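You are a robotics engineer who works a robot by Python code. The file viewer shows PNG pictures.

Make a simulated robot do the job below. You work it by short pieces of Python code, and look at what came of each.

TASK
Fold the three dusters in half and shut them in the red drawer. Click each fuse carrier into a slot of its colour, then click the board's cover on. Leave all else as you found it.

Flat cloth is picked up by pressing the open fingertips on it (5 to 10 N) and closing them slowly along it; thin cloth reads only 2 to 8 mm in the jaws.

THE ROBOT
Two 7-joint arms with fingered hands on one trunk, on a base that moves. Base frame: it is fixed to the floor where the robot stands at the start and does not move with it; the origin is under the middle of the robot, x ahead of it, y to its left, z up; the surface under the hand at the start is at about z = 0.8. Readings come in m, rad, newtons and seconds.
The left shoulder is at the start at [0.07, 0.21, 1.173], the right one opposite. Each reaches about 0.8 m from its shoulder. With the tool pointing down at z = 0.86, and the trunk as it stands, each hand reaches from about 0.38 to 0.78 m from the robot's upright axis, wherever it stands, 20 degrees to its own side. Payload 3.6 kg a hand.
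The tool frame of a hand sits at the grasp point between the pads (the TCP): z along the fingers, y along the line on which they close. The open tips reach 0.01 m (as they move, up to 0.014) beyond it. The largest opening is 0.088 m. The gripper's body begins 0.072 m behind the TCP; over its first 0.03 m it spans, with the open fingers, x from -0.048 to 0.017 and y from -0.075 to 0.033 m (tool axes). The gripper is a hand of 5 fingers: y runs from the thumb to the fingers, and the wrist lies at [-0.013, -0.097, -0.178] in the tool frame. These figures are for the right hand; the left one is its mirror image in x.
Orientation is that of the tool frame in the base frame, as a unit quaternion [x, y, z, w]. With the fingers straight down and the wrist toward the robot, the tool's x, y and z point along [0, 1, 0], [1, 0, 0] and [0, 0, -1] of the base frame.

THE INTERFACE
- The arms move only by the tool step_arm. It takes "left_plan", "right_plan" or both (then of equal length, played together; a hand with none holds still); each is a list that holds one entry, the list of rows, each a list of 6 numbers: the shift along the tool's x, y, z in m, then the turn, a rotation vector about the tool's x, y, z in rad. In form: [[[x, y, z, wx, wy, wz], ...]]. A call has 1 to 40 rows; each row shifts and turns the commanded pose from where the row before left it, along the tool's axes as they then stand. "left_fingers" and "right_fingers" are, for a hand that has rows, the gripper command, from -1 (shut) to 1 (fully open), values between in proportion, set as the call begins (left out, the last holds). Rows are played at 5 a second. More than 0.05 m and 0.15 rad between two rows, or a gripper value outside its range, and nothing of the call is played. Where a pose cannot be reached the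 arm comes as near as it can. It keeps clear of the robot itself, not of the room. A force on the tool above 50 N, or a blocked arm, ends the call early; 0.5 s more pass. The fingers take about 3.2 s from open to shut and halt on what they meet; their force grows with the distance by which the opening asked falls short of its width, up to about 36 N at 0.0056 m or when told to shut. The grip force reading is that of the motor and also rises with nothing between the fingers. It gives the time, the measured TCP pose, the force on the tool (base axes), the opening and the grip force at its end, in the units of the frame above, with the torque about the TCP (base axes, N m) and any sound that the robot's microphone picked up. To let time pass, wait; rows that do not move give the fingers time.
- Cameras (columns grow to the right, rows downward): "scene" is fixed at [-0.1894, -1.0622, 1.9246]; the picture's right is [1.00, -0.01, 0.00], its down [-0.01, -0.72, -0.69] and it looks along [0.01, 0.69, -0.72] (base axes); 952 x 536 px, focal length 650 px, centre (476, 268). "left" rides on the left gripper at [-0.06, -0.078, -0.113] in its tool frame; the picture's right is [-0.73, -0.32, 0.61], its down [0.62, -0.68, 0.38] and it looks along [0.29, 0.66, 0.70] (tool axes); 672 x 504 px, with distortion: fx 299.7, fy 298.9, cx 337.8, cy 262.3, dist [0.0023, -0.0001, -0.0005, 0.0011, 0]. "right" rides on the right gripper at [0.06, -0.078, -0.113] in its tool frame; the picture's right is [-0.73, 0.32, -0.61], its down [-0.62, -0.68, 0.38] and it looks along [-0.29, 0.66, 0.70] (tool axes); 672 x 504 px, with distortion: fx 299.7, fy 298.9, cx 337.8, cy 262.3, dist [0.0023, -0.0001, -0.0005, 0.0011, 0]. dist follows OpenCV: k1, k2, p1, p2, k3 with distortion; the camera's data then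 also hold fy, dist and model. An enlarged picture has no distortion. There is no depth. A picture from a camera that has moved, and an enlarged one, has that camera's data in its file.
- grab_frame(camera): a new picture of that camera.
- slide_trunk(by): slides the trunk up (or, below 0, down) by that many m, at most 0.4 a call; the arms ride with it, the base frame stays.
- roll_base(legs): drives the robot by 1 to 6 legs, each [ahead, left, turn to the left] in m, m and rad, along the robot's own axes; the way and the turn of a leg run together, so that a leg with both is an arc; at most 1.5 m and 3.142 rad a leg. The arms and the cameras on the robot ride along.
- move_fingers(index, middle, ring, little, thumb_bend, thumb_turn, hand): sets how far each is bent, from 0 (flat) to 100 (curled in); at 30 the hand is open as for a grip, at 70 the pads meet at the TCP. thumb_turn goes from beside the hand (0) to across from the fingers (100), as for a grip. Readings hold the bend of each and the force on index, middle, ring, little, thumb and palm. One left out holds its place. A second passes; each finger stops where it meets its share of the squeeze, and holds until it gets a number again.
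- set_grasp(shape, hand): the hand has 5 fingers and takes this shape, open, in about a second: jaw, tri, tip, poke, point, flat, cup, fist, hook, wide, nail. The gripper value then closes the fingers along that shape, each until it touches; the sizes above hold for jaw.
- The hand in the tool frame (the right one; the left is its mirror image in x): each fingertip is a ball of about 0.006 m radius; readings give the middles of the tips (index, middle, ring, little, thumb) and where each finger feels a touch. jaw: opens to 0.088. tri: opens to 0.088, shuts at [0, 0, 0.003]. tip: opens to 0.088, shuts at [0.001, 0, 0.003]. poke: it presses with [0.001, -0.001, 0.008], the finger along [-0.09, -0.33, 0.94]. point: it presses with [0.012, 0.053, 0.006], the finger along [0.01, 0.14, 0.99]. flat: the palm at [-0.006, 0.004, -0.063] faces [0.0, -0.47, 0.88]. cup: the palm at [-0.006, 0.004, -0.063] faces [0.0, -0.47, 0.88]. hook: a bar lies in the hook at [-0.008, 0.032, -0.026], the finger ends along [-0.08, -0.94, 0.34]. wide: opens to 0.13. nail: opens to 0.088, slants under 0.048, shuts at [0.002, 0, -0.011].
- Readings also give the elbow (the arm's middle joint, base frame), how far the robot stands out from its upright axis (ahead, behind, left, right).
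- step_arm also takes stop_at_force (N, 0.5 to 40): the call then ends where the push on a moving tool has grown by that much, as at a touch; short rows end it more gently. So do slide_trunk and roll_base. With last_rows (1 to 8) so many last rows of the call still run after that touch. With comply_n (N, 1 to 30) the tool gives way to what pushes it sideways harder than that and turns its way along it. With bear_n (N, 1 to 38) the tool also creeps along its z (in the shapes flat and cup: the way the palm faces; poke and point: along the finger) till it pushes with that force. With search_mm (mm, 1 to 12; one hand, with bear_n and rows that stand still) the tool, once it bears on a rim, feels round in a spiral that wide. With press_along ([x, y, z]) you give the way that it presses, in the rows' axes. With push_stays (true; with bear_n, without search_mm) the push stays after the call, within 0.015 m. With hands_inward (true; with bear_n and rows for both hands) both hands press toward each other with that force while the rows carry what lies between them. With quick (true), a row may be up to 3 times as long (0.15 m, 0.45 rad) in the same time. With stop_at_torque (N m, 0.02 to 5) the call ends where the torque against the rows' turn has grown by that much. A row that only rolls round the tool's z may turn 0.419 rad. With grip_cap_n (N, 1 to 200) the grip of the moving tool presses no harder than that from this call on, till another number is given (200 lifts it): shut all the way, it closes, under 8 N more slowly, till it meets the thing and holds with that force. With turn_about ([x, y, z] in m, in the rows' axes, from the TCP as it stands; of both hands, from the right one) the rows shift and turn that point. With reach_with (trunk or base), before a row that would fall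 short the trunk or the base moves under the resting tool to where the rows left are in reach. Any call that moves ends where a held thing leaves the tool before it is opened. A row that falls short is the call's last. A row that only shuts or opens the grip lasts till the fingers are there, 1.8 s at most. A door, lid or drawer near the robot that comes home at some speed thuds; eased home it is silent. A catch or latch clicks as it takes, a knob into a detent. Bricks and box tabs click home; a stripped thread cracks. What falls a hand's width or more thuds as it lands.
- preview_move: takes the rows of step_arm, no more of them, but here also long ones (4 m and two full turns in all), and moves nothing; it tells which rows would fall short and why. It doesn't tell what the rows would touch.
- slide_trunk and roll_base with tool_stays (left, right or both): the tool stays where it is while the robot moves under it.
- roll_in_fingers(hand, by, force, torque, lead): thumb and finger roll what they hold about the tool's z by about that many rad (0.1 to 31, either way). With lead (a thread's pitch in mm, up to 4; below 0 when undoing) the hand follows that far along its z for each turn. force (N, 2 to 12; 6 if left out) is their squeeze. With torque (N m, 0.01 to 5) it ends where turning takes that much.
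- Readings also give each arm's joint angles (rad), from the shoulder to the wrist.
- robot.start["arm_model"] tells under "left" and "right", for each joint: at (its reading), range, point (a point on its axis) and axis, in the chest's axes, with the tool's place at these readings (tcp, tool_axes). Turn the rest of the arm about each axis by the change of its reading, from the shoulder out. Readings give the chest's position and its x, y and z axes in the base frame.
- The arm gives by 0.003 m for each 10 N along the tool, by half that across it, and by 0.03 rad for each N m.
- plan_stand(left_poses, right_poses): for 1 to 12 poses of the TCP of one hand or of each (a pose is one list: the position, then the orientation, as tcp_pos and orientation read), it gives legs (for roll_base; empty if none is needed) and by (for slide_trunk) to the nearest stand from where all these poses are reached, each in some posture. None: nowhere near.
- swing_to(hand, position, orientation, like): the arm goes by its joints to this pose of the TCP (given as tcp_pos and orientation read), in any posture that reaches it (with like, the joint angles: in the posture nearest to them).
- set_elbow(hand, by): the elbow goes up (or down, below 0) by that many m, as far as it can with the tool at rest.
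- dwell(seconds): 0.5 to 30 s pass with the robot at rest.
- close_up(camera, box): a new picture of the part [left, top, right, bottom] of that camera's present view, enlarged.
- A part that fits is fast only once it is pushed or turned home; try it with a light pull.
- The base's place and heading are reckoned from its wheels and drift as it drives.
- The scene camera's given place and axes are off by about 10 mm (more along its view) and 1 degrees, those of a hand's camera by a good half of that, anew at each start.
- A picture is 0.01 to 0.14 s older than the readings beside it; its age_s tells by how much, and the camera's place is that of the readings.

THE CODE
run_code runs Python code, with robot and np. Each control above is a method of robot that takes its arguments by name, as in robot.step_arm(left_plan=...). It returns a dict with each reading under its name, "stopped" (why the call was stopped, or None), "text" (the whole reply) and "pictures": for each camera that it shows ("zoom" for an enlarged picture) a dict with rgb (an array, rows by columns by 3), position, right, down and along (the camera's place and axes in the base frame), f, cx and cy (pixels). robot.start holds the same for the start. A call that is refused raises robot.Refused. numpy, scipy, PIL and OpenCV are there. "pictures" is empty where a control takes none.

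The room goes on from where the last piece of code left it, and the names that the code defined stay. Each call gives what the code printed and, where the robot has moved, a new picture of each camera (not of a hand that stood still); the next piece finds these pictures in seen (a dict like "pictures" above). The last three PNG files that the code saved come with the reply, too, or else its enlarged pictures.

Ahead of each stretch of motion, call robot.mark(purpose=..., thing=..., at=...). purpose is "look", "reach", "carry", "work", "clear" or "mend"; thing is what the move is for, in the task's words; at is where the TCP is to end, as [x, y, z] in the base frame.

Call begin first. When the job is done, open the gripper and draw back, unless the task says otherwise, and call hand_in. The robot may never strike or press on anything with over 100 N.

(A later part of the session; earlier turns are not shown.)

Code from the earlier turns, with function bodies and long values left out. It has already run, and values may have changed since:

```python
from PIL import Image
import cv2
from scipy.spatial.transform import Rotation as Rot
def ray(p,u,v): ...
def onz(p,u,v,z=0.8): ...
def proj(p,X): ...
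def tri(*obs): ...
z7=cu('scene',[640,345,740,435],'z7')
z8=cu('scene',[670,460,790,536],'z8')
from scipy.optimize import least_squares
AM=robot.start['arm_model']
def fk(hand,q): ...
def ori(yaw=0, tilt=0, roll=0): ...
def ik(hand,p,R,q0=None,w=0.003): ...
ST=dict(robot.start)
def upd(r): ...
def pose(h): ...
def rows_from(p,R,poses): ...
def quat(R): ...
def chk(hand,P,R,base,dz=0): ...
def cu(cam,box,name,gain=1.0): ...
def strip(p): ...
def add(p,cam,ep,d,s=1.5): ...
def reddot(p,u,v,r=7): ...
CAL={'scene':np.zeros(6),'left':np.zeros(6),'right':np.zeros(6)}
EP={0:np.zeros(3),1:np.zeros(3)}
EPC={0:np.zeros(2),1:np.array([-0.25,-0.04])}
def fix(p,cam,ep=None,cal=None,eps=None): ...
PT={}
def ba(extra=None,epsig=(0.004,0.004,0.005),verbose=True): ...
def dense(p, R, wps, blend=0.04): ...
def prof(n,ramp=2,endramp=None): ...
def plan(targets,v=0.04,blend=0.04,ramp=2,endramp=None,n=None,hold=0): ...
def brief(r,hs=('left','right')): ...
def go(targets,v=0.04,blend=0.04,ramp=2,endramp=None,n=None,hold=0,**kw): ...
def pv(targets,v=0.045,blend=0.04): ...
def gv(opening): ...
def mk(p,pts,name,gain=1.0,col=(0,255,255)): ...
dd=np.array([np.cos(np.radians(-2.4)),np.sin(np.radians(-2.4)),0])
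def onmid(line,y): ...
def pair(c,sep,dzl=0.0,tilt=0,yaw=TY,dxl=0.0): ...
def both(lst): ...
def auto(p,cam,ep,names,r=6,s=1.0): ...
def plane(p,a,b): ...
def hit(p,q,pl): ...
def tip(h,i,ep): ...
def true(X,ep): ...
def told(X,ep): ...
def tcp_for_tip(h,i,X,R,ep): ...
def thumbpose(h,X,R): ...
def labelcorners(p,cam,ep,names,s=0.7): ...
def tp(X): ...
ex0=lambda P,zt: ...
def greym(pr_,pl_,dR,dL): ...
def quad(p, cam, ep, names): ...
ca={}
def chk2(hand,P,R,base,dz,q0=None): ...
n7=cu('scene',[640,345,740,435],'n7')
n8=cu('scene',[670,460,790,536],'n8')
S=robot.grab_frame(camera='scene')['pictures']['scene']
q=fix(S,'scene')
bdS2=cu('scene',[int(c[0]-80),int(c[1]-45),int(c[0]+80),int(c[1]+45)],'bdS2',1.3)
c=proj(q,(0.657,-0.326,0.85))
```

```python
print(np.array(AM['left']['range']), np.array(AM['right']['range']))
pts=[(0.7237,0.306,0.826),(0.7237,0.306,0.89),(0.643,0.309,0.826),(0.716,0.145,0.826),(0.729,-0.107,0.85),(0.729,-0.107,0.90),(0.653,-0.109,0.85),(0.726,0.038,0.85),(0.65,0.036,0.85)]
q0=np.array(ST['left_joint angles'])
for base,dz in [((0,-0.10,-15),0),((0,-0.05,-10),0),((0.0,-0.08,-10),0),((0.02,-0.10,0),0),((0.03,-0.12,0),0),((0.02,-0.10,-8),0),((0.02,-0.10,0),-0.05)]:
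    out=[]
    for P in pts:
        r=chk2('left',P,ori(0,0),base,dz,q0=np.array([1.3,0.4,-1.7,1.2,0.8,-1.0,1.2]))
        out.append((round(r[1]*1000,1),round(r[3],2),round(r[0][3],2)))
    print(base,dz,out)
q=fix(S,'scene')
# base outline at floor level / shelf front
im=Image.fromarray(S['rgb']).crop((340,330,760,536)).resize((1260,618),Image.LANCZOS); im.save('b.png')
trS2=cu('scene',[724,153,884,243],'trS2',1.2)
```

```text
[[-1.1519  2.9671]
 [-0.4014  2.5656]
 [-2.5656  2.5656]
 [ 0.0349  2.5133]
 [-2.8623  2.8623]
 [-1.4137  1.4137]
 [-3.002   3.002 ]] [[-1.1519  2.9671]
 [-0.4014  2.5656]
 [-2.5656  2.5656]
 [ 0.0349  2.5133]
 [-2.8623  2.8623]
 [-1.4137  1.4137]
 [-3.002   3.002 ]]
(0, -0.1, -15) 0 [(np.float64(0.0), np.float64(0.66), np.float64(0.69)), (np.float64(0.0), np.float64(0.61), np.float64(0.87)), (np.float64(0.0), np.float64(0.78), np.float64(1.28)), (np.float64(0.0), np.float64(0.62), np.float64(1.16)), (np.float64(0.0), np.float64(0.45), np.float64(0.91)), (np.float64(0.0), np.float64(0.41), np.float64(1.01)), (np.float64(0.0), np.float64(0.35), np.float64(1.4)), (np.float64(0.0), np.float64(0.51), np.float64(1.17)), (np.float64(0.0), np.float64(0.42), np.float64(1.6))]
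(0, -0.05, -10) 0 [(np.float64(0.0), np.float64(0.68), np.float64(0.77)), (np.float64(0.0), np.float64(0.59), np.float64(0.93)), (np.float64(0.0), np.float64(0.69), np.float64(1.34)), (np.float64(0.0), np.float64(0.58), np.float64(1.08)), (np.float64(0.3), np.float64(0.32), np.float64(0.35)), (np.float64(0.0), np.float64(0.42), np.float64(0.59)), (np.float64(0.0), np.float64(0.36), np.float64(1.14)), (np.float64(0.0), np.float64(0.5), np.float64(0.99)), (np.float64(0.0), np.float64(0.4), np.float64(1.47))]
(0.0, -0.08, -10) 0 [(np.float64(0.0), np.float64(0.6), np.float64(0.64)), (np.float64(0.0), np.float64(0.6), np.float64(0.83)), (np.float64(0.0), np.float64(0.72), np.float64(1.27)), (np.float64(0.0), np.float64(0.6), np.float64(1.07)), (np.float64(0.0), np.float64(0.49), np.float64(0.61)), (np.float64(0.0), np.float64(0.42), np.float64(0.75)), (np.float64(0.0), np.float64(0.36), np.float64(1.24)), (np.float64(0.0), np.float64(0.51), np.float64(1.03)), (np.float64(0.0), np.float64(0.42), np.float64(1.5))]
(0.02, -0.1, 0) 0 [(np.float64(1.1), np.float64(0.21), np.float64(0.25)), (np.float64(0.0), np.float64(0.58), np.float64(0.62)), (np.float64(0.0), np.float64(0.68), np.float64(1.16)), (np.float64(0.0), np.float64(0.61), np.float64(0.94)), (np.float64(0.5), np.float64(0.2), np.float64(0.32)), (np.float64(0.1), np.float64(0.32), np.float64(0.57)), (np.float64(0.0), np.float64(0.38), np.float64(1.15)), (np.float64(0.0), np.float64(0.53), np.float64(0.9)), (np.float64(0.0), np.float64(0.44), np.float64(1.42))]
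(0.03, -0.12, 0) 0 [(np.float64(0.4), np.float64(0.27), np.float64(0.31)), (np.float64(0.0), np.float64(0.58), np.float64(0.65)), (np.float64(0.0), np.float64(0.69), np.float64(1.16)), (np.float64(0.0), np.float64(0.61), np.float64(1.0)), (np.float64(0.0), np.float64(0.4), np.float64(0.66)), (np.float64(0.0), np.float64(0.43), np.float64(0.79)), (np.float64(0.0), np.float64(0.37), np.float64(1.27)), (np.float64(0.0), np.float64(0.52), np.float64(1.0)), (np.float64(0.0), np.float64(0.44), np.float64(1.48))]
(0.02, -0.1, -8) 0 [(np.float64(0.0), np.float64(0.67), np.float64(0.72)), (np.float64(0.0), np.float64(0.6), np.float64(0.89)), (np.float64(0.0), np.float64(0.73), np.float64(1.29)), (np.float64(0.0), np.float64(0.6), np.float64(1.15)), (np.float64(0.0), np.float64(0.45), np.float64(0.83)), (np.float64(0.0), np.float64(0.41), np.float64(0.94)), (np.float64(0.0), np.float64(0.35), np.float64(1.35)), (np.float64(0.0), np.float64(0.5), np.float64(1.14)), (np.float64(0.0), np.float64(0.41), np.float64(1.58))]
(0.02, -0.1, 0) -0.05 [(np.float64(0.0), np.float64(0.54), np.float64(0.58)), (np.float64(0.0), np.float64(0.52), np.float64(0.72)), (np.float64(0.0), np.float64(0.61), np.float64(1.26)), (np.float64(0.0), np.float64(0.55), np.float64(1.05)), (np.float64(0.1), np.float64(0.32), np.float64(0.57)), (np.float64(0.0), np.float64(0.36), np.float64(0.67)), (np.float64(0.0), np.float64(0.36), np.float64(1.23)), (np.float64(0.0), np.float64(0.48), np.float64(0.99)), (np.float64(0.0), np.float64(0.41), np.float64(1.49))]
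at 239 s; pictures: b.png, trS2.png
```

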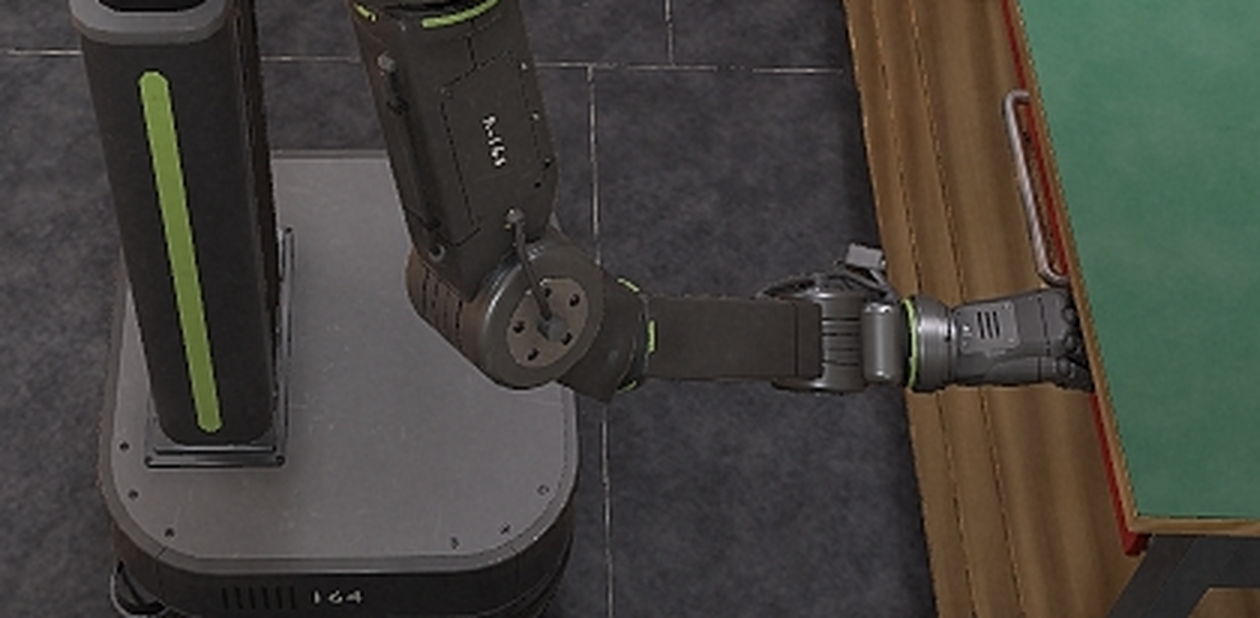

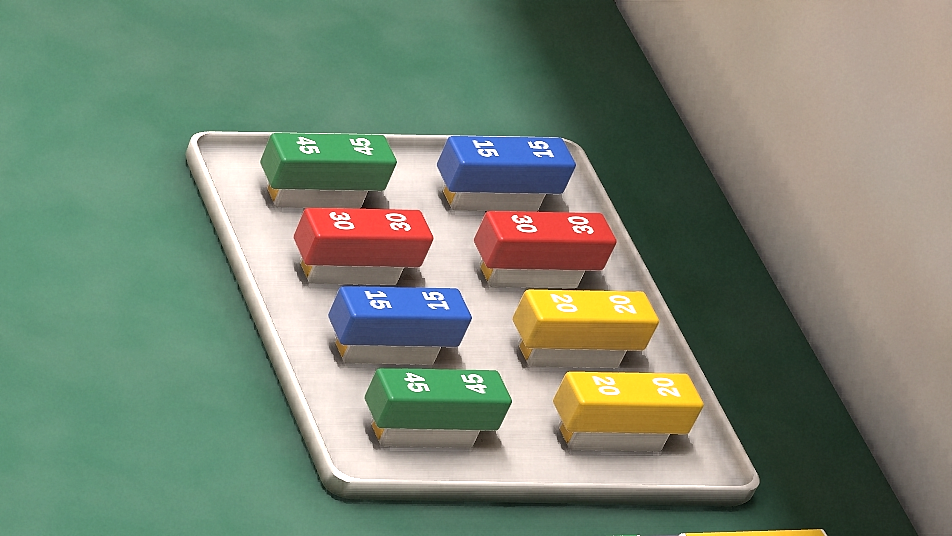

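```python
P,R=pose('right')
park=np.array([0.115,-0.44,0.96])
robot.mark(purpose='clear',thing='red drawer',at=park.tolist())
r=go({'right':[(P-0.10*dd+np.array([0,0,0.005]),R),(np.array([0.14,-0.42,0.84]),ori(-2,25)),(park,ori(0,0))]},v=0.04,blend=0.05,right_fingers=gv(0.05),grip_cap_n=200)
print(ST['stands out'])
```

```text
t 241.3 stopped: None
  right [0.1356, -0.4273, 0.886] [0.708, 0.694, 0.093, 0.093] F [0.3, 0.3, 0.5] T [-0.03, 0.08, -0.03] open 0.0498 grip 0.1 ff [0.0, 0.1, 0.0, 0.0, 0.0, 0.0] q [-0.511, 1.288, -0.058, 2.513, 0.094, -1.0, 1.248]
  # right hand out of reach, approached as far as the arm can: row 10 (row 10: joint 4 at its end (1 is at the shoulder); short by 0.01 m and 0.035 rad)
  # right joints allow a turn about the tool's z of: [0.0, -0.698]
[0.6, 0.27, 0.52, 0.58]
at 241 s; pictures: scene, right
```

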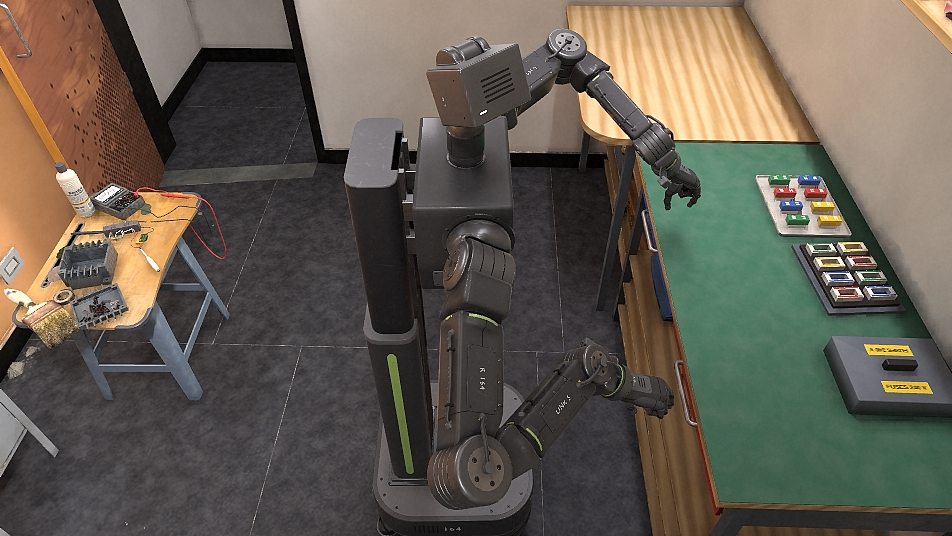

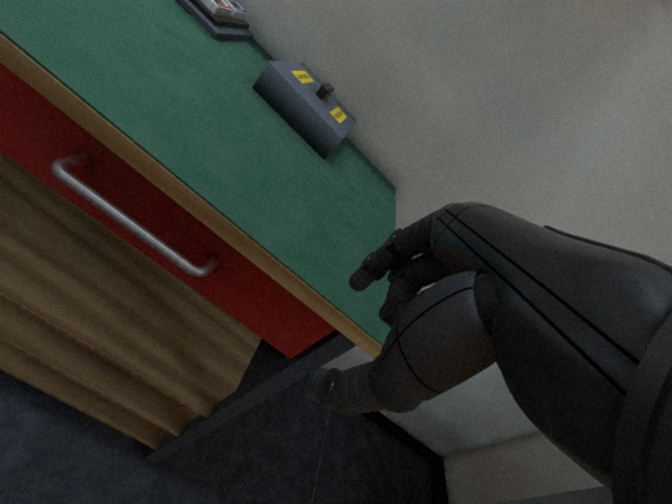

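```python
print(ST['right_elbow'],ST['robot x, y, heading'])
robot.mark(purpose='reach',thing='fuse carrier',at=[0.593,-0.015,0.93])
r=upd(robot.set_grasp(shape='tri',hand='left')); brief(r,['left']); print(ST['left_fingertips'])
r=upd(robot.roll_base(legs=[[0.246,0.076,-0.262]])); brief(r); print(ST['robot x, y, heading'],ST['chest position'])
```

```text
[-0.201, -0.65, 1.0851] [-0.2528, -0.1433, 0.002]
t 242.2 stopped: None
  left [0.2977, 0.0914, 0.9305] [0.65, 0.76, 0.0, 0.0] F [-0.1, 0.5, -0.3] T [-0.07, -0.02, -0.03] open 0.0821 grip 0.1 ff [0.0, 0.0, 0.0, 0.1, 0.1, 0.0] q [1.766, 0.949, -2.032, 1.937, 0.894, -1.045, 1.407]
[[-0.0062, 0.0483, 0.0028], [0.008, 0.0465, 0.0039], [0.0217, -0.0058, -0.0467], [0.0299, -0.0073, -0.0519], [0.0006, -0.049, 0.0014]]
t 245.0 stopped: None
  left [0.5904, -0.0166, 0.9309] [0.744, 0.668, 0.0, 0.0] F [0.3, 0.0, 0.3] T [-0.01, 0.06, 0.0] open 0.0821 grip 0.1 ff [0.0, 0.0, 0.1, 0.0, 0.0, 0.0] q [1.766, 0.951, -2.032, 1.937, 0.894, -1.045, 1.407]
  right [0.2995, -0.4759, 0.8864] [0.794, 0.594, 0.08, 0.105] F [0.0, -0.4, 1.0] T [0.05, 0.12, 0.03] open 0.0498 grip 0.0 ff [0.1, 0.0, 0.0, 0.1, 0.0, 0.0] q [-0.511, 1.288, -0.058, 2.513, 0.094, -1.0, 1.25]
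[-0.0023, -0.1019, -0.262] [-0.0006, -0.1031, 1.1748]
at 245 s; pictures: scene, right, left
```

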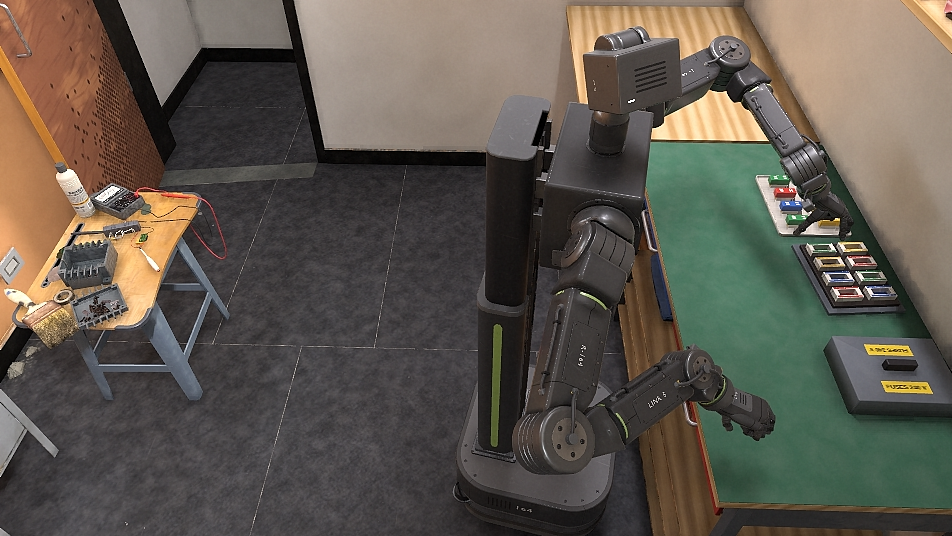

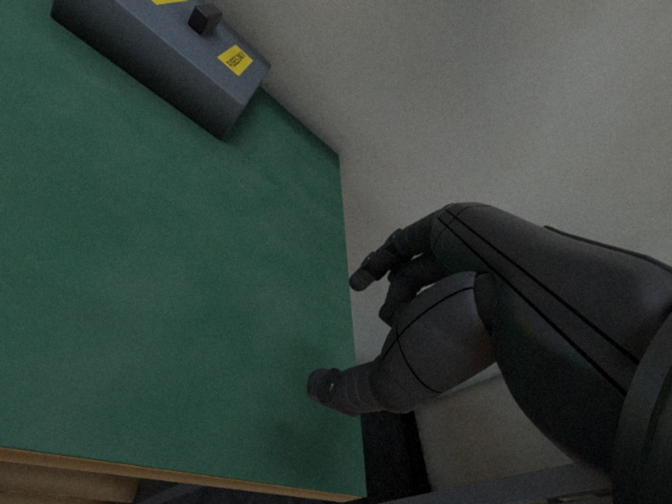

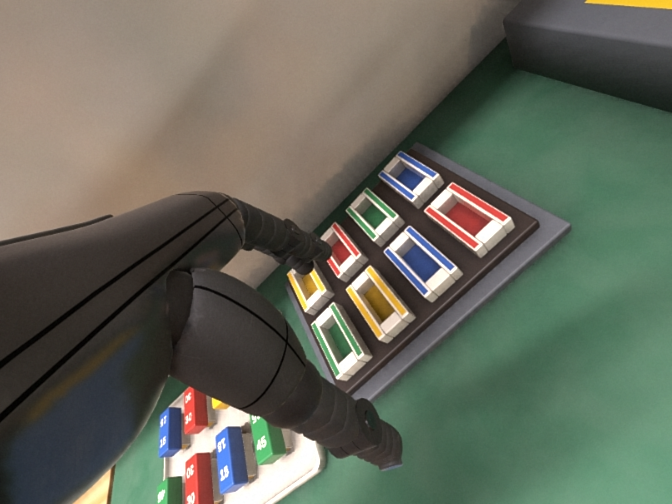

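```python
EP[8]=EP[7].copy(); EPC[8]=np.array([-0.0023,-0.1019])
L8=seen['left']
b8a=cu('left',[360,130,584,298],'b8a',1.1)
b8b=cu('left',[270,235,494,403],'b8b',1.1)
t8=cu('left',[140,357,336,504],'t8',1.0)
print(b8a['f'],b8a['rgb'].shape,b8a['position'])
```

```text
900.5 (506, 672, 3) [ 0.5056 -0.0677  1.0449]
at 245 s; pictures: b8a.png, b8b.png, t8.png
```

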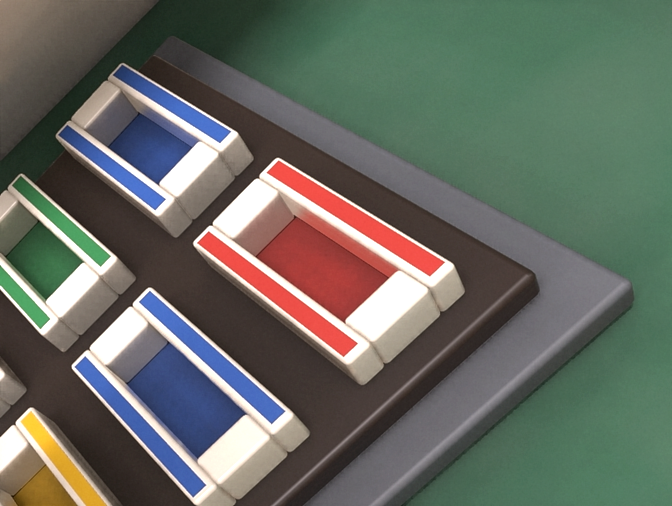

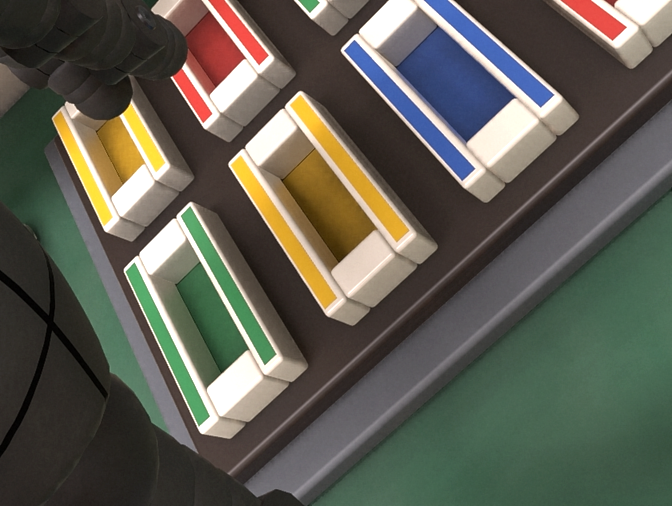

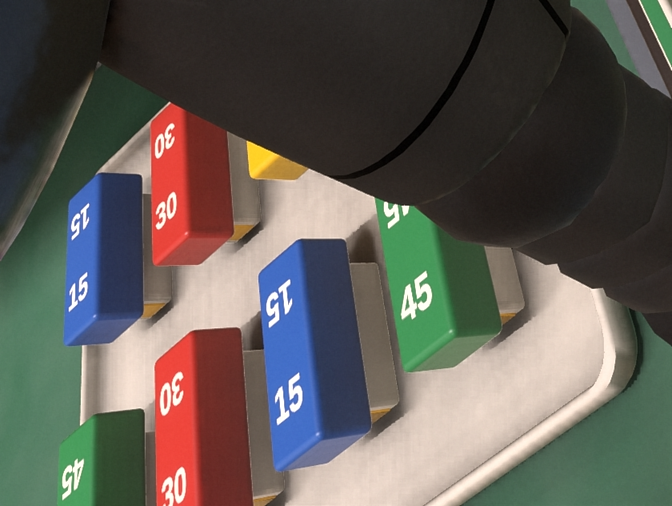

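```python
from scipy.ndimage import map_coordinates
from PIL import ImageDraw
# local frame = told frame of this stand
def fx(p,cam,cal):
    c=cal[cam]; M=np.array([p['right'],p['down'],p['along']]).T
    U,_,Vt=np.linalg.svd(M); M=U@Vt
    pos=p['position']+M@c[:3]; M=M@Rot.from_rotvec(c[3:]).as_matrix()
    q={k:v for k,v in p.items() if k!='rgb'}; q.update(position=pos,right=M[:,0],down=M[:,1],along=M[:,2]); return q
def pj(q,X):
    X=np.atleast_2d(np.array(X,float))-q['position']; z=X@q['along']; x=X@q['right']/z; y=X@q['down']/z
    if 'dist' in q:
        k1,k2,p1,p2,k3=q['dist']; r2=x*x+y*y; s=1+k1*r2+k2*r2*r2
        x,y=x*s+2*p1*x*y+p2*(r2+2*x*x), y*s+p1*(r2+2*y*y)+2*p2*x*y
    return np.c_[q['cx']+q['f']*x,q['cy']+q.get('fy',q['f'])*y]
CL={k:v.copy() for k,v in CAL.items()}
def blobs(p,amin=150):
    im=cv2.GaussianBlur(p['rgb'].astype(np.float32),(0,0),0.7); sat=(im.max(2)-im.min(2))/(im.max(2)+10)
    m=((sat>0.36)&(im.max(2)>70)).astype(np.uint8)
    cs,_=cv2.findContours(m,cv2.RETR_LIST,cv2.CHAIN_APPROX_NONE); out=[]
    for c in cs:
        A=cv2.contourArea(c)
        if A<amin: continue
        (cx,cy),(w,h),a=cv2.minAreaRect(c)
        if max(w,h)/max(1,min(w,h))<5 or A/cv2.contourArea(cv2.convexHull(c))<0.85: continue
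        M=cv2.moments(c); C=c[:,0]
        if C.min()<2 or C[:,0].max()>im.shape[1]-3 or C[:,1].max()>im.shape[0]-3: continue
        out.append((M['m10']/M['m00'],M['m01']/M['m00'],max(w,h),min(w,h)))
    return out
for nm,p,cam in (('bdS2',bdS2,'scene'),('b8a',b8a,'left'),('b8b',b8b,'left')):
    q=fx(p,cam,CL); print(nm)
    for b in blobs(p): print('  ',np.round(b,1),onz(q,b[0],b[1],0.839))
# fingertips in the left camera
P,R=pose('left'); tips=np.array(ST['left_fingertips'])
f1=cu('left',[268,215,380,299],'f1',2.2); f2=cu('left',[325,400,437,484],'f2',2.2)
for nm,p in (('f1',f1),('f2',f2)):
    im=Image.fromarray(np.clip(p['rgb']*2.2,0,255).astype(np.uint8)); d=ImageDraw.Draw(im)
    for cal,col in ((CL,'red'),({'left':np.zeros(6)},'cyan')):
        q=fx(p,'left',cal)
        for i in (0,1,4):
            X=P+R@tips[i]; u=pj(q,X)[0]; rr=0.006*q['f']/((X-q['position'])@q['along']); d.ellipse([u[0]-rr,u[1]-rr,u[0]+rr,u[1]+rr],outline=col)
    im.save(nm+'.png')
```

```text
bdS2
   [491.5 418.2 148.9   8.8] [ 0.6545 -0.1211  0.839 ]
   [689.1 411.7 147.    8.6] [ 0.7303 -0.1191  0.839 ]
   [654.5 400.5  67.    9. ] [ 0.7197 -0.1133  0.839 ]
   [461.5 367.3 146.9   9.9] [ 0.6538 -0.0952  0.839 ]
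   [436.5 324.9 144.9   8.3] [ 0.6532 -0.0732  0.839 ]
   [629.5 318.6 141.9   6.8] [ 0.7287 -0.0712  0.839 ]
   [414.7 313.6  78.9   9.7] [ 0.6472 -0.0672  0.839 ]
   [598.8 270.5 141.    7. ] [ 0.728  -0.0456  0.839 ]
   [384.6 235.7 142.9   8.7] [ 0.6521 -0.0253  0.839 ]
   [575.7 229.6 141.9   8.4] [ 0.7285 -0.0233  0.839 ]
   [358.1 189.3 140.9   9.2] [0.6517 0.0004 0.839 ]
   [545.3 183.4 140.9   8.7] [0.7274 0.0025 0.839 ]
   [521.  144.5 139.9   8.4] [0.727  0.0246 0.839 ]
   [309.9 105.2 135.    8.1] [0.6508 0.0487 0.839 ]
   [491.1 100.1 138.    9.3] [0.7257 0.0504 0.839 ]
b8a
   [141.  427.8 174.5  16.1] [ 0.6499 -0.0506  0.839 ]
   [213.  358.3 179.8  16.8] [ 0.6504 -0.0762  0.839 ]
   [278.6 295.  187.6  19. ] [ 0.6508 -0.0987  0.839 ]
   [ 62.3 222.2 117.6  12.2] [ 0.727  -0.0745  0.839 ]
   [357.2 219.1 196.8  19.8] [ 0.6514 -0.1244  0.839 ]
   [112.8 168.1 122.2  13.8] [ 0.7276 -0.097   0.839 ]
   [173.  104.3 126.5  14.4] [ 0.7282 -0.1227  0.839 ]
b8b
   [167.7 345.7 170.6  11.6] [0.648  0.0456 0.839 ]
   [228.9 287.5 169.7  12.2] [0.6483 0.0199 0.839 ]
   [284.1 233.4 174.2  16.6] [ 0.6489 -0.0025  0.839 ]
   [ 82.1 168.3 120.8  12.1] [0.7253 0.0474 0.839 ]
   [143.1 137.4  72.1  12.8] [0.7146 0.0214 0.839 ]
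   [350.  169.5 175.2  17.8] [ 0.6495 -0.0282  0.839 ]
   [410.3 111.5 174.6  16.1] [ 0.6499 -0.0506  0.839 ]
at 245 s; pictures: f1.png, f2.png
```

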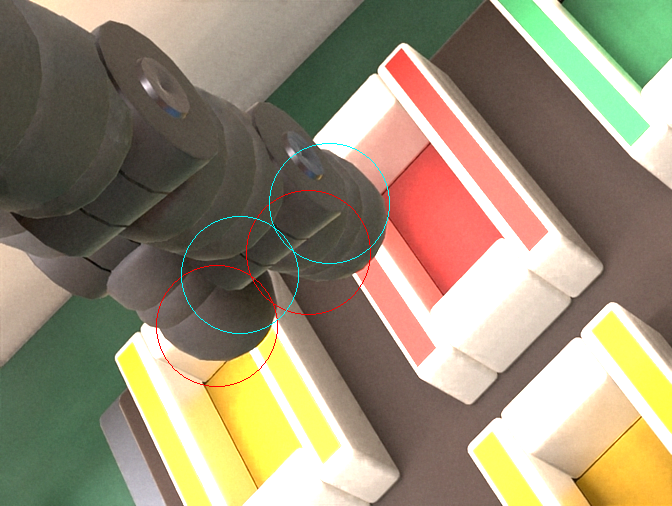

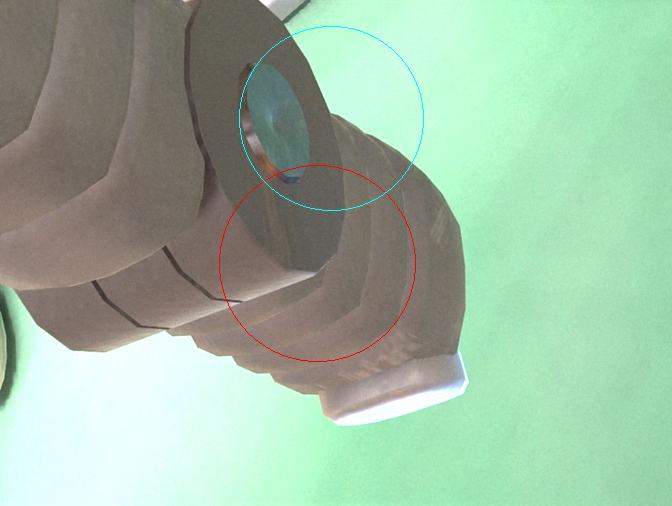

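```python
hS=cu('scene',[750,165,910,255],'hS',1.6)
q=fx(hS,'scene',CL); im=Image.open('hS.png'); d=ImageDraw.Draw(im)
for i in range(5):
    X=P+R@tips[i]; u=pj(q,X)[0]; rr=0.006*q['f']/((X-q['position'])@q['along']); d.ellipse([u[0]-rr,u[1]-rr,u[0]+rr,u[1]+rr],outline='red')
im.save('hS.png'); print(ST['left_bend'])
```

```text
[31.0, 30.0, 95.0, 96.0, 33.0, 97.0]
at 245 s; pictures: hS.png
```

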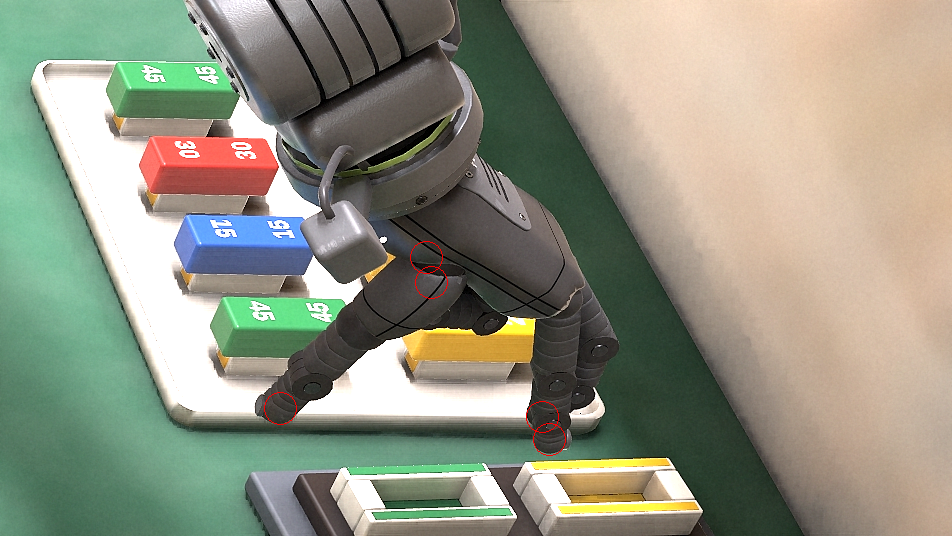

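```python
robot.mark(purpose='reach',thing='green fuse carrier',at=[0.635,0.147,0.831])
r=go({'left':[(np.array([0.63,0.135,0.90]),ori(-3,0)),(np.array([0.634,0.147,0.868]),ori(-3,0))]},v=0.04,blend=0.03,left_fingers=gv(0.064),grip_cap_n=200)
print(ST['left_fingertips'])
L9=robot.grab_frame(camera='left')['pictures']['left']
```

```text
t 246.8 stopped: None
  left [0.6345, 0.1471, 0.8675] [0.726, 0.688, 0.0, 0.002] F [0.3, 0.5, 0.1] T [-0.1, 0.05, -0.01] open 0.0642 grip 0.0 ff [0.1, 0.1, 0.0, 0.0, 0.0, 0.1] q [1.674, 1.213, -2.115, 1.677, 0.93, -0.682, 1.075]
  # left joints allow a turn about the tool's z of: [0.349, -1.745]
[[-0.0072, 0.0379, 0.0031], [0.0069, 0.0382, 0.0029], [0.0208, -0.0058, -0.0462], [0.0301, -0.0072, -0.0522], [0.0003, -0.0395, 0.0035]]
at 247 s; pictures: scene, left
```

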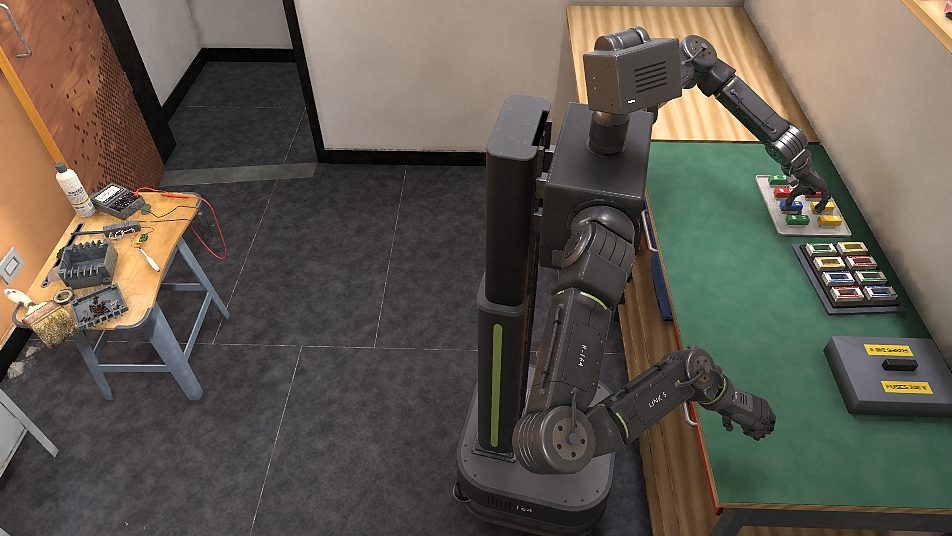

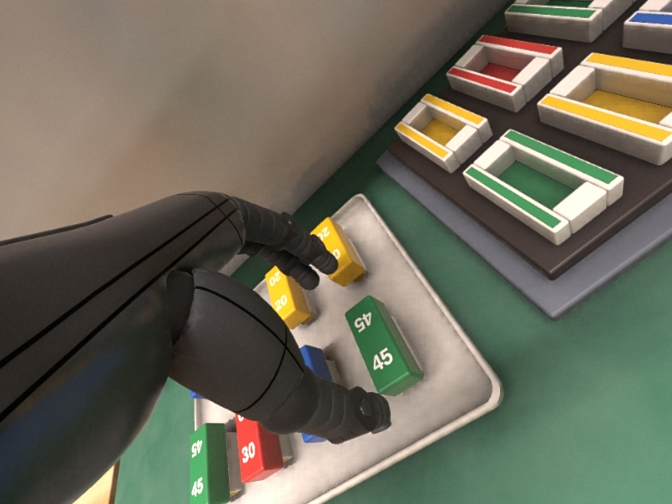

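```python
b9=cu('left',[385,20,672,235],'b9',1.0)
c9=cu('left',[290,275,458,401],'c9',1.0)
hS9=cu('scene',[724,153,884,243],'hS9',1.3)
t9=robot.close_up(camera='left',box=[150,378,318,504])['pictures']['zoom']
u9=robot.close_up(camera='left',box=[235,205,403,331])['pictures']['zoom']
q=fx(b9,'left',CL)
for b in blobs(b9): print('  ',np.round(b,1),onz(q,b[0],b[1],0.839))
```

```text
[304.7 418.9 247.7  23. ] [0.6455 0.0455 0.839 ]
   [417.3 324.1 274.8  24. ] [0.6457 0.02   0.839 ]
   [ 88.5 282.9 136.4  18.4] [0.7231 0.0472 0.839 ]
   [161.7 209.4 147.9  19.1] [0.7236 0.0216 0.839 ]
   [230.1 141.4 162.2  18.9] [ 0.7239 -0.0008  0.839 ]
   [314.1  57.6 183.1  20.7] [ 0.7243 -0.0266  0.839 ]
at 247 s; pictures: b9.png, c9.png, hS9.png
```

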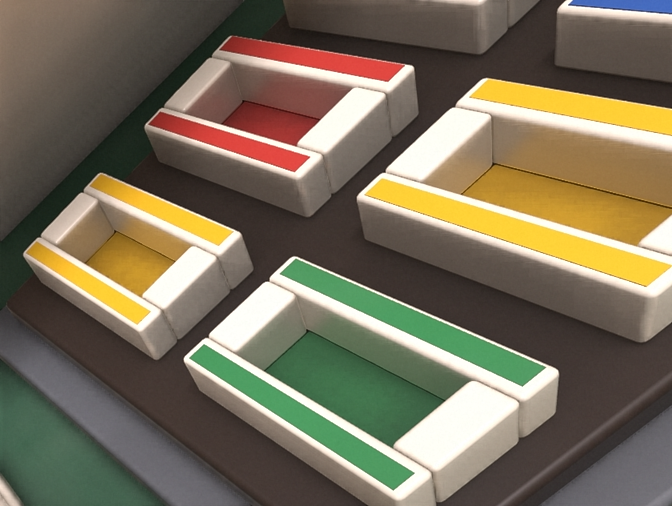

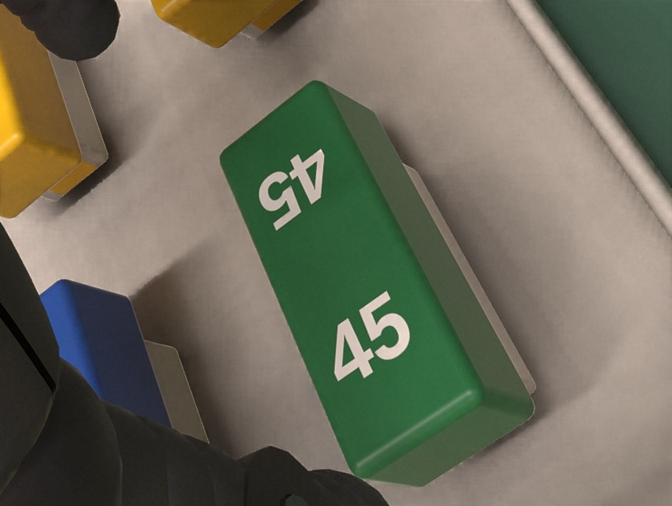

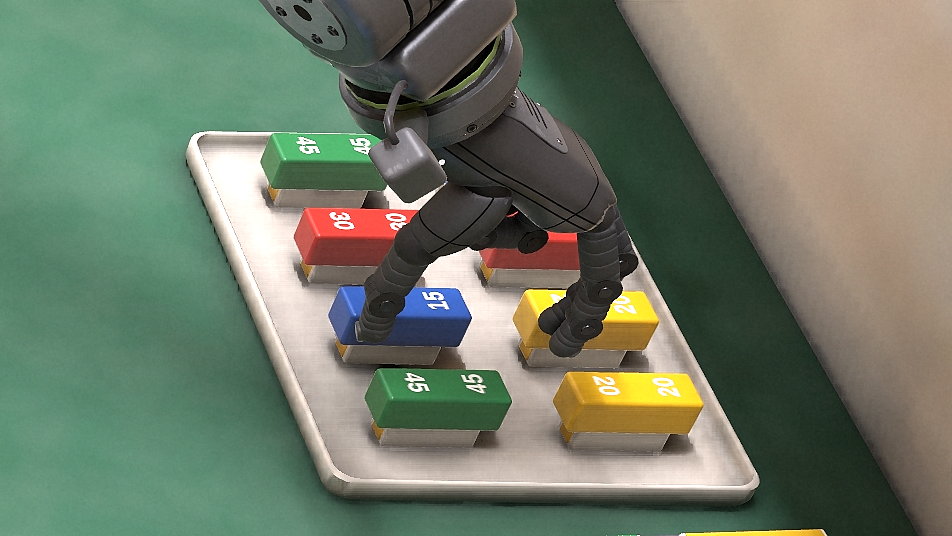

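```python
def Rz_(a): return Rot.from_euler('z',a).as_matrix()
# board: x,y,z,yaw,px,py,half length,half width,offset
BD=np.array([0.6885,-0.0365,0.839,0.025,0.076,0.048,0.029,0.0028,0.0128])
def slot(i,j,B=None):
    B=BD if B is None else B
    return B[:3]+Rz_(B[3])@np.array([(i-0.5)*B[4],(1.5-j)*B[5],0])
def stripc(i,j,s,B=None):
    B=BD if B is None else B
    return slot(i,j,B)+np.array([[a*B[6],s*B[8]+b*B[7],0] for a,b in ((-1,-1),(1,-1),(1,1),(-1,1))])@Rz_(B[3]).T
def fitstrips(p,cam):
    q=fx(p,cam,CL); out={}
    im=p['rgb'].astype(float); ch=im.max(2)-im.min(2)
    bl=blobs(p)
    for i in (0,1):
      for j in range(4):
        for s in (-1,1):
            X=stripc(i,j,s)
            if ((X-q['position'])@q['along']).min()<0.02: continue
            c=pj(q,X); cen=c.mean(0)
            if c.min()<4 or c[:,0].max()>im.shape[1]-5 or c[:,1].max()>im.shape[0]-5: continue
            Lp=np.linalg.norm(c[1]-c[0]); b=[b for b in bl if np.linalg.norm(onz(q,b[0],b[1],BD[2])-X.mean(0))<0.007 and 0.85<b[2]/Lp<1.2]
            if not b: continue
            c=c+np.array(b[0][:2])-cen; ok=True
            for it in range(3):
                Ls=[]
                for k in range(4):
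                    a,e=c[k],c[(k+1)%4]; d=(e-a)/np.linalg.norm(e-a); n=np.array([-d[1],d[0]])
                    if n@(a-c.mean(0))<0: n=-n
                    w=5 if k%2==0 else 8
                    ts=np.arange(-w,w+.01,0.25); pts=[]
                    for t in (np.linspace(.1,.9,25) if k%2==0 else np.linspace(.25,.75,5)):
                        o=a+(e-a)*t; S_=o[None]+ts[:,None]*n; v=map_coordinates(ch,[S_[:,1],S_[:,0]],order=1)
                        g=-np.convolve(v,[1,1,1,0,-1,-1,-1],'same'); g[:3]=0; g[-3:]=0; m=np.argmax(g); sl_=slice(max(m-4,0),m+5); ww=np.clip(g[sl_],0,None)**2
                        if ww.sum()>0: pts.append(o+n*(ts[sl_]*ww).sum()/ww.sum())
                    pts=np.array(pts)
                    if len(pts)<3: ok=False; break
                    if k%2==0: Ls.append(cv2.fitLine(pts.astype(np.float32),cv2.DIST_HUBER,0,0.01,0.01).ravel().astype(float))
                    else: Ls.append(np.r_[d,np.median(pts,0)])
                if not ok: break
                c=np.array([Ls[k-1][2:]+np.linalg.solve(np.array([Ls[k-1][:2],-Ls[k][:2]]).T,Ls[k][2:]-Ls[k-1][2:])[0]*Ls[k-1][:2] for k in range(4)])
            if ok: out[(i,j,s)]=c
    return out
def rectify(p,q,C,Rm,w=0.045,h=0.022,res=1e-4):
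    a=np.arange(-w,w,res); b=np.arange(-h,h,res); A,B_=np.meshgrid(a,b)
    X=C+A.reshape(-1,1)*Rm[:,0]+B_.reshape(-1,1)*Rm[:,1]; uv=pj(q,X).astype(np.float32)
    return cv2.remap(p['rgb'],uv[:,0].reshape(A.shape),uv[:,1].reshape(A.shape),cv2.INTER_LINEAR),A,B_
def labels(p,cam,C,Rm,show=False):
    q=fx(p,cam,CL); im,A,B_=rectify(p,q,C,Rm); f=cv2.GaussianBlur(im.astype(np.float32),(0,0),1.5)
    sat=(f.max(2)-f.min(2))/(f.max(2)+5); mn=f.min(2)
    c0=np.median(sat[180:260,420:480]); m=((sat<c0*0.55)&(f.max(2)>60)).astype(np.uint8)
    n,lab,st,ce=cv2.connectedComponentsWithStats(m); good=[k for k in range(1,n) if 300<st[k,4]<5000 and st[k,2]<140 and st[k,3]<150 and st[k,0]>0 and st[k,1]>0 and abs(ce[k,1]-220)<95 and abs(ce[k,0]-450)<230]
    out={}
    if good:
        for nm,sg in (('A',-1),('B',1)):
            ks=[k for k in good if (ce[k,0]-450)*sg>0]; mm=np.isin(lab,ks)
            if mm.sum()>1500: out[nm]=(pj(q,C+A[mm].mean()*Rm[:,0]+B_[mm].mean()*Rm[:,1])[0],int(mm.sum()),len(ks))
    return out
SO=[];LO=[];TO=[]
def addstrips(p,cam,s):
    f=fitstrips(p,cam); print(cam,list(f))
    for k,c in f.items(): SO.append((strip(p),cam,k,c,s))
for p,cam,s in ((bdS2,'scene',1.0),(b8a,'left',1.0),(b8b,'left',1.0),(b9,'left',1.0)): addstrips(p,cam,s)
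for nm,p,cam in (('trS2',trS2,'scene'),('t8',t8,'left'),('c9',c9,'left'),('t9',t9,'left'),('u9',u9,'left')):
    for n,C in ca.items():
        C=C+(np.array([0,0,0]) if cam=='scene' else np.array([-0.002,-0.002,0]))
        o=labels(p,cam,C,Rz_(-0.05)); q=fx(p,cam,CL)
        if o: print(nm,n,{k:(np.round(onz(q,*v[0],0.835)[:2],4).tolist(),v[1],v[2]) for k,v in o.items()})
```

```text
scene [(0, 0, 1), (0, 1, -1), (0, 1, 1), (0, 2, -1), (0, 3, -1), (0, 3, 1), (1, 0, -1), (1, 0, 1), (1, 1, -1), (1, 1, 1), (1, 2, -1), (1, 2, 1), (1, 3, -1)]
left [(0, 2, -1), (0, 3, -1), (0, 3, 1), (1, 2, -1), (1, 3, -1), (1, 3, 1)]
left [(0, 0, -1), (0, 0, 1), (0, 1, -1), (0, 1, 1), (0, 2, 1), (1, 0, 1)]
left [(0, 0, -1), (1, 0, -1), (1, 0, 1), (1, 1, -1), (1, 1, 1)]
trS2 bF {'A': ([0.712, 0.3075], 6980, 2), 'B': ([0.737, 0.3071], 6876, 2)}
trS2 bN {'A': ([0.6268, 0.2035], 6921, 2), 'B': ([0.6518, 0.2031], 6867, 2)}
t8 rN {'B': ([0.655, 0.2559], 6773, 2)}
t8 bN {'A': ([0.6273, 0.2021], 6661, 2), 'B': ([0.6525, 0.2017], 6777, 2)}
t8 gN2 {'B': ([0.6483, 0.1487], 4046, 1)}
t9 rN {'A': ([0.6297, 0.255], 5852, 2)}
u9 yF1 {'A': ([0.708, 0.1966], 5936, 2), 'B': ([0.7332, 0.1955], 6021, 2)}
u9 yF2 {'A': ([0.7054, 0.1387], 2698, 1), 'B': ([0.7304, 0.1405], 5229, 3)}
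at 247 s; pictures: none, as the robot has not moved
```

```python
tiles=[]
for p,cam,n in ((c9,'left','gN2'),(trS2,'scene','gN2'),(trS2,'scene','rN'),(trS2,'scene','yF2'),(u9,'left','yF1'),(t8,'left','bN')):
    im,_,_=rectify(p,fx(p,cam,CL),ca[n],Rz_(-0.05)); tiles.append(cv2.resize(im,(450,220)))
Image.fromarray(np.vstack([np.hstack(tiles[i:i+2]) for i in (0,2,4)])).save('rt.png')
```

```text
at 247 s; pictures: rt.png
```

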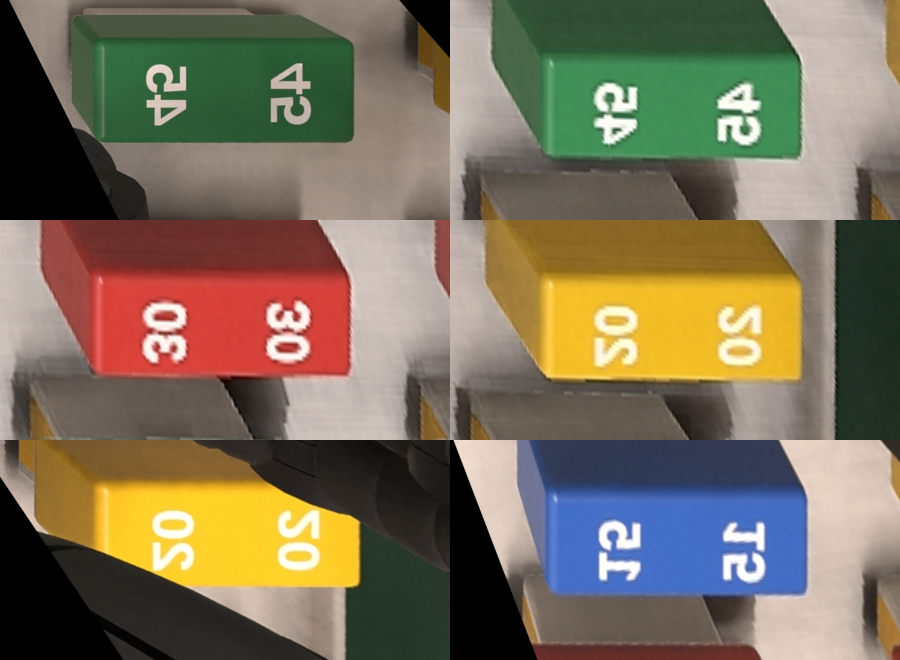

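```python
def labels(p,cam,C,Rm):
    q=fx(p,cam,CL); im,A,B_=rectify(p,q,C,Rm); f=cv2.GaussianBlur(im.astype(np.float32),(0,0),1.5)
    sat=(f.max(2)-f.min(2))/(f.max(2)+5)
    c0=np.median(sat[190:250,420:480]); m=((sat<c0*0.6)&(f.max(2)>60)).astype(np.uint8)
    n,lab,st,ce=cv2.connectedComponentsWithStats(m); good=[k for k in range(1,n) if 600<st[k,4]<11000 and st[k,2]<130 and st[k,3]<160 and st[k,0]>0 and st[k,1]>0 and abs(ce[k,1]-220)<110 and 40<abs(ce[k,0]-450)<210]
    out={}
    if good and c0>0.35:
        for nm,sg in (('A',-1),('B',1)):
            ks=[k for k in good if (ce[k,0]-450)*sg>0]; mm=np.isin(lab,ks)
            if mm.sum()>4500 and 0.011<np.ptp(B_[mm])<0.0145 and 0.0075<np.ptp(A[mm])<0.0105: out[nm]=(pj(q,C+A[mm].mean()*Rm[:,0]+B_[mm].mean()*Rm[:,1])[0],int(mm.sum()),len(ks))
    return out
LO=[]
for nm,p,cam in (('trS2',trS2,'scene'),('t8',t8,'left'),('c9',c9,'left'),('t9',t9,'left'),('u9',u9,'left')):
    for n,C in ca.items():
        o=labels(p,cam,C,Rz_(-0.05)); q=fx(p,cam,CL)
        if o: print(nm,n,{k:(np.round(onz(q,*v[0],0.835)[:2],4).tolist(),v[1],v[2]) for k,v in o.items()})
        for k,v in o.items():
            if (nm,n,k) in (('u9','yF1','A'),('u9','yF2','A'),('u9','yF2','B')): continue
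            LO.append((strip(p),cam,n,k,v[0],0.7))
P9,R9=pose('left'); tips9=np.array(ST['left_fingertips'])
TO=[(strip(hS),'scene',P+R@tips[0],(550,438),3),(strip(hS),'scene',P+R@tips[4],(277,407),4),
    (strip(hS9),'scene',P9+R9@tips9[0],(566,342),3),(strip(hS9),'scene',P9+R9@tips9[1],(552,320),3),(strip(hS9),'scene',P9+R9@tips9[4],(374,326),4),
    (strip(f1),'left',P+R@tips[0],(325,218),10),(strip(f1),'left',P+R@tips[1],(217,300),10)]
CP={n:np.r_[C[:2],-0.05] for n,C in ca.items()}; ZC=[0.835]; LB={'g':np.zeros(2),'b':np.zeros(2),'r':np.zeros(2),'y':np.zeros(2)}
for k in LB: LB[k][0]=0.0125
def ba2(verbose=True):
    names=list(CP); keys=sorted({tuple(o[0]['position']) for o in SO+LO+TO if o[1]=='left'})
    x0=np.r_[CL['scene'],CL['left'],BD,ZC[0],np.concatenate([LB[k] for k in 'gbry']),np.concatenate([CP[n] for n in names]),np.zeros(6*len(keys))]
    k0=30+3*len(names)
    def un(x): return {'scene':x[:6],'left':x[6:12]},x[12:21],x[21],{k:x[22+2*i:24+2*i] for i,k in enumerate('gbry')},{n:x[30+3*i:33+3*i] for i,n in enumerate(names)},{k:x[k0+6*i:k0+6*i+6] for i,k in enumerate(keys)}
    def f(x,parts=False):
        cal,B,zc,lb,cp,jit=un(x); cache={}
        def cam_(p,cam,j=True):
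            key=(tuple(p['position']),p['f'],p['cx'],p['cy'],j)
            if key not in cache: cache[key]=fx(p,cam,{cam:cal[cam]+(jit[key[0]] if cam=='left' and j else 0)})
            return cache[key]
        a=np.concatenate([((pj(cam_(p,cam),stripc(*k,B))-c)/s).ravel() for p,cam,k,c,s in SO])
        b=np.concatenate([(pj(cam_(p,cam),np.r_[cp[n][:2],zc]+Rz_(cp[n][2])@np.r_[lb[n[0]],0]*(1 if k=='B' else -1))[0]-uv)/s for p,cam,n,k,uv,s in LO])
        t=np.concatenate([(pj(cam_(p,cam,False),X)[0]-uv)/s for p,cam,X,uv,s in TO])
        pr=np.r_[(cal['scene']-CAL['scene'])/[.006,.006,.008,.006,.006,.006],(cal['left']-CAL['left'])/([.003]*3+[.005]*3),[(cp[n][2]+0.05)/0.03 for n in names],np.concatenate([jit[k]/([.0004]*3+[.0015]*3) for k in keys])]
        return (a,b,t,pr) if parts else np.r_[a,b,t,pr]
    s=least_squares(f,x0,loss='soft_l1',x_scale=0.01)
    cal,B,zc,lb,cp,jit=un(s.x); CL.update(cal); BD[:]=B; ZC[0]=zc; LB.update(lb); CP.update(cp)
    a,b,t,pr=f(s.x,True)
    if verbose:
        print('rms',a.std(),b.std(),'tips',t,'\nprior',pr[:12]); print('cal',CL['scene'],CL['left']); print('BD',BD,'zc',zc,LB); print({n:np.round(v,4).tolist() for n,v in CP.items()}); print(jit.values())
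        sd=np.sqrt(np.diag(np.linalg.inv(s.jac.T@s.jac))); print('sd',sd[6:22])
ba2()
```

```text
trS2 gN1 {'A': ([0.632, 0.3111], 8144, 1), 'B': ([0.6568, 0.3106], 8393, 1)}
trS2 bF {'A': ([0.712, 0.3075], 7252, 2), 'B': ([0.737, 0.3071], 7170, 2)}
trS2 rN {'A': ([0.6295, 0.2576], 7442, 1), 'B': ([0.6541, 0.2565], 7371, 1)}
trS2 rF {'A': ([0.7096, 0.2541], 7348, 1), 'B': ([0.7343, 0.253], 7263, 1)}
trS2 bN {'A': ([0.6268, 0.2035], 7239, 2), 'B': ([0.6519, 0.2031], 7191, 1)}
trS2 yF1 {'A': ([0.7069, 0.2], 7172, 1), 'B': ([0.7318, 0.1989], 7193, 1)}
trS2 gN2 {'A': ([0.6243, 0.1494], 8041, 1), 'B': ([0.6491, 0.149], 8156, 1)}
trS2 yF2 {'A': ([0.7044, 0.1463], 7137, 1), 'B': ([0.7293, 0.1451], 7151, 1)}
t8 bF {'A': ([0.7138, 0.3074], 7768, 1), 'B': ([0.739, 0.307], 8042, 1)}
t8 rN {'A': ([0.6305, 0.2562], 6316, 1), 'B': ([0.655, 0.2559], 7225, 1)}
t8 rF {'A': ([0.7113, 0.2532], 7465, 1), 'B': ([0.7363, 0.2524], 7588, 1)}
t8 bN {'A': ([0.6273, 0.2021], 6914, 1), 'B': ([0.6525, 0.2017], 7073, 2)}
t8 gN2 {'A': ([0.6247, 0.1475], 7809, 1)}
c9 gN2 {'A': ([0.6242, 0.1457], 6394, 1), 'B': ([0.6492, 0.145], 6512, 1)}
t9 gN1 {'A': ([0.6325, 0.3095], 7091, 1), 'B': ([0.6574, 0.3089], 7173, 1)}
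t9 rN {'A': ([0.6297, 0.255], 6053, 2)}
u9 yF1 {'A': ([0.708, 0.1966], 6272, 2), 'B': ([0.7332, 0.1955], 6370, 2)}
rms 0.3917639888761542 0.36950835605846405 tips [ 0.0163 -0.8997  1.0257 -0.445  -0.5398  0.5391  0.7603  0.4339 -0.7244  0.8069 -0.913   0.562   0.575  -0.1144] 
prior [ 0.1817  0.2761 -0.296   0.2793 -0.2517  0.4833 -0.389   0.7602  0.7493 -0.4964  0.3718  0.1435]
cal [-0.0048  0.0024 -0.018   0.0015  0.      0.0085] [ 0.0016 -0.003   0.0094 -0.0038 -0.0045  0.0029]
BD [ 0.6906 -0.0355  0.8368  0.0223  0.076   0.0481  0.028   0.0022  0.0128] zc 0.834937542626053 {'g': array([0.0123, 0.0003]), 'b': array([0.0125, 0.0004]), 'r': array([0.0123, 0.0002]), 'y': array([0.0124, 0.    ])}
{'gN1': [0.6438, 0.3095, -0.049], 'bF': [0.7237, 0.3056, -0.0506], 'rN': [0.6411, 0.2555, -0.0426], 'rF': [0.7211, 0.2518, -0.0574], 'bN': [0.6384, 0.2018, -0.0494], 'yF1': [0.7183, 0.1976, -0.0493], 'gN2': [0.6357, 0.1476, -0.051], 'yF2': [0.7157, 0.1437, -0.0507]}
dict_values([array([0.0001, 0.0001, 0.0002, 0.    , 0.0002, 0.0001]), array([-0.0001, -0.0001, -0.0001, -0.0001,  0.    ,  0.    ])])
sd [0.0008 0.0007 0.002  0.0019 0.002  0.0022 0.0014 0.0012 0.0015 0.0025 0.0002 0.0001 0.0001 0.     0.     0.0015]
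at 247 s; pictures: none, as the robot has not moved
```

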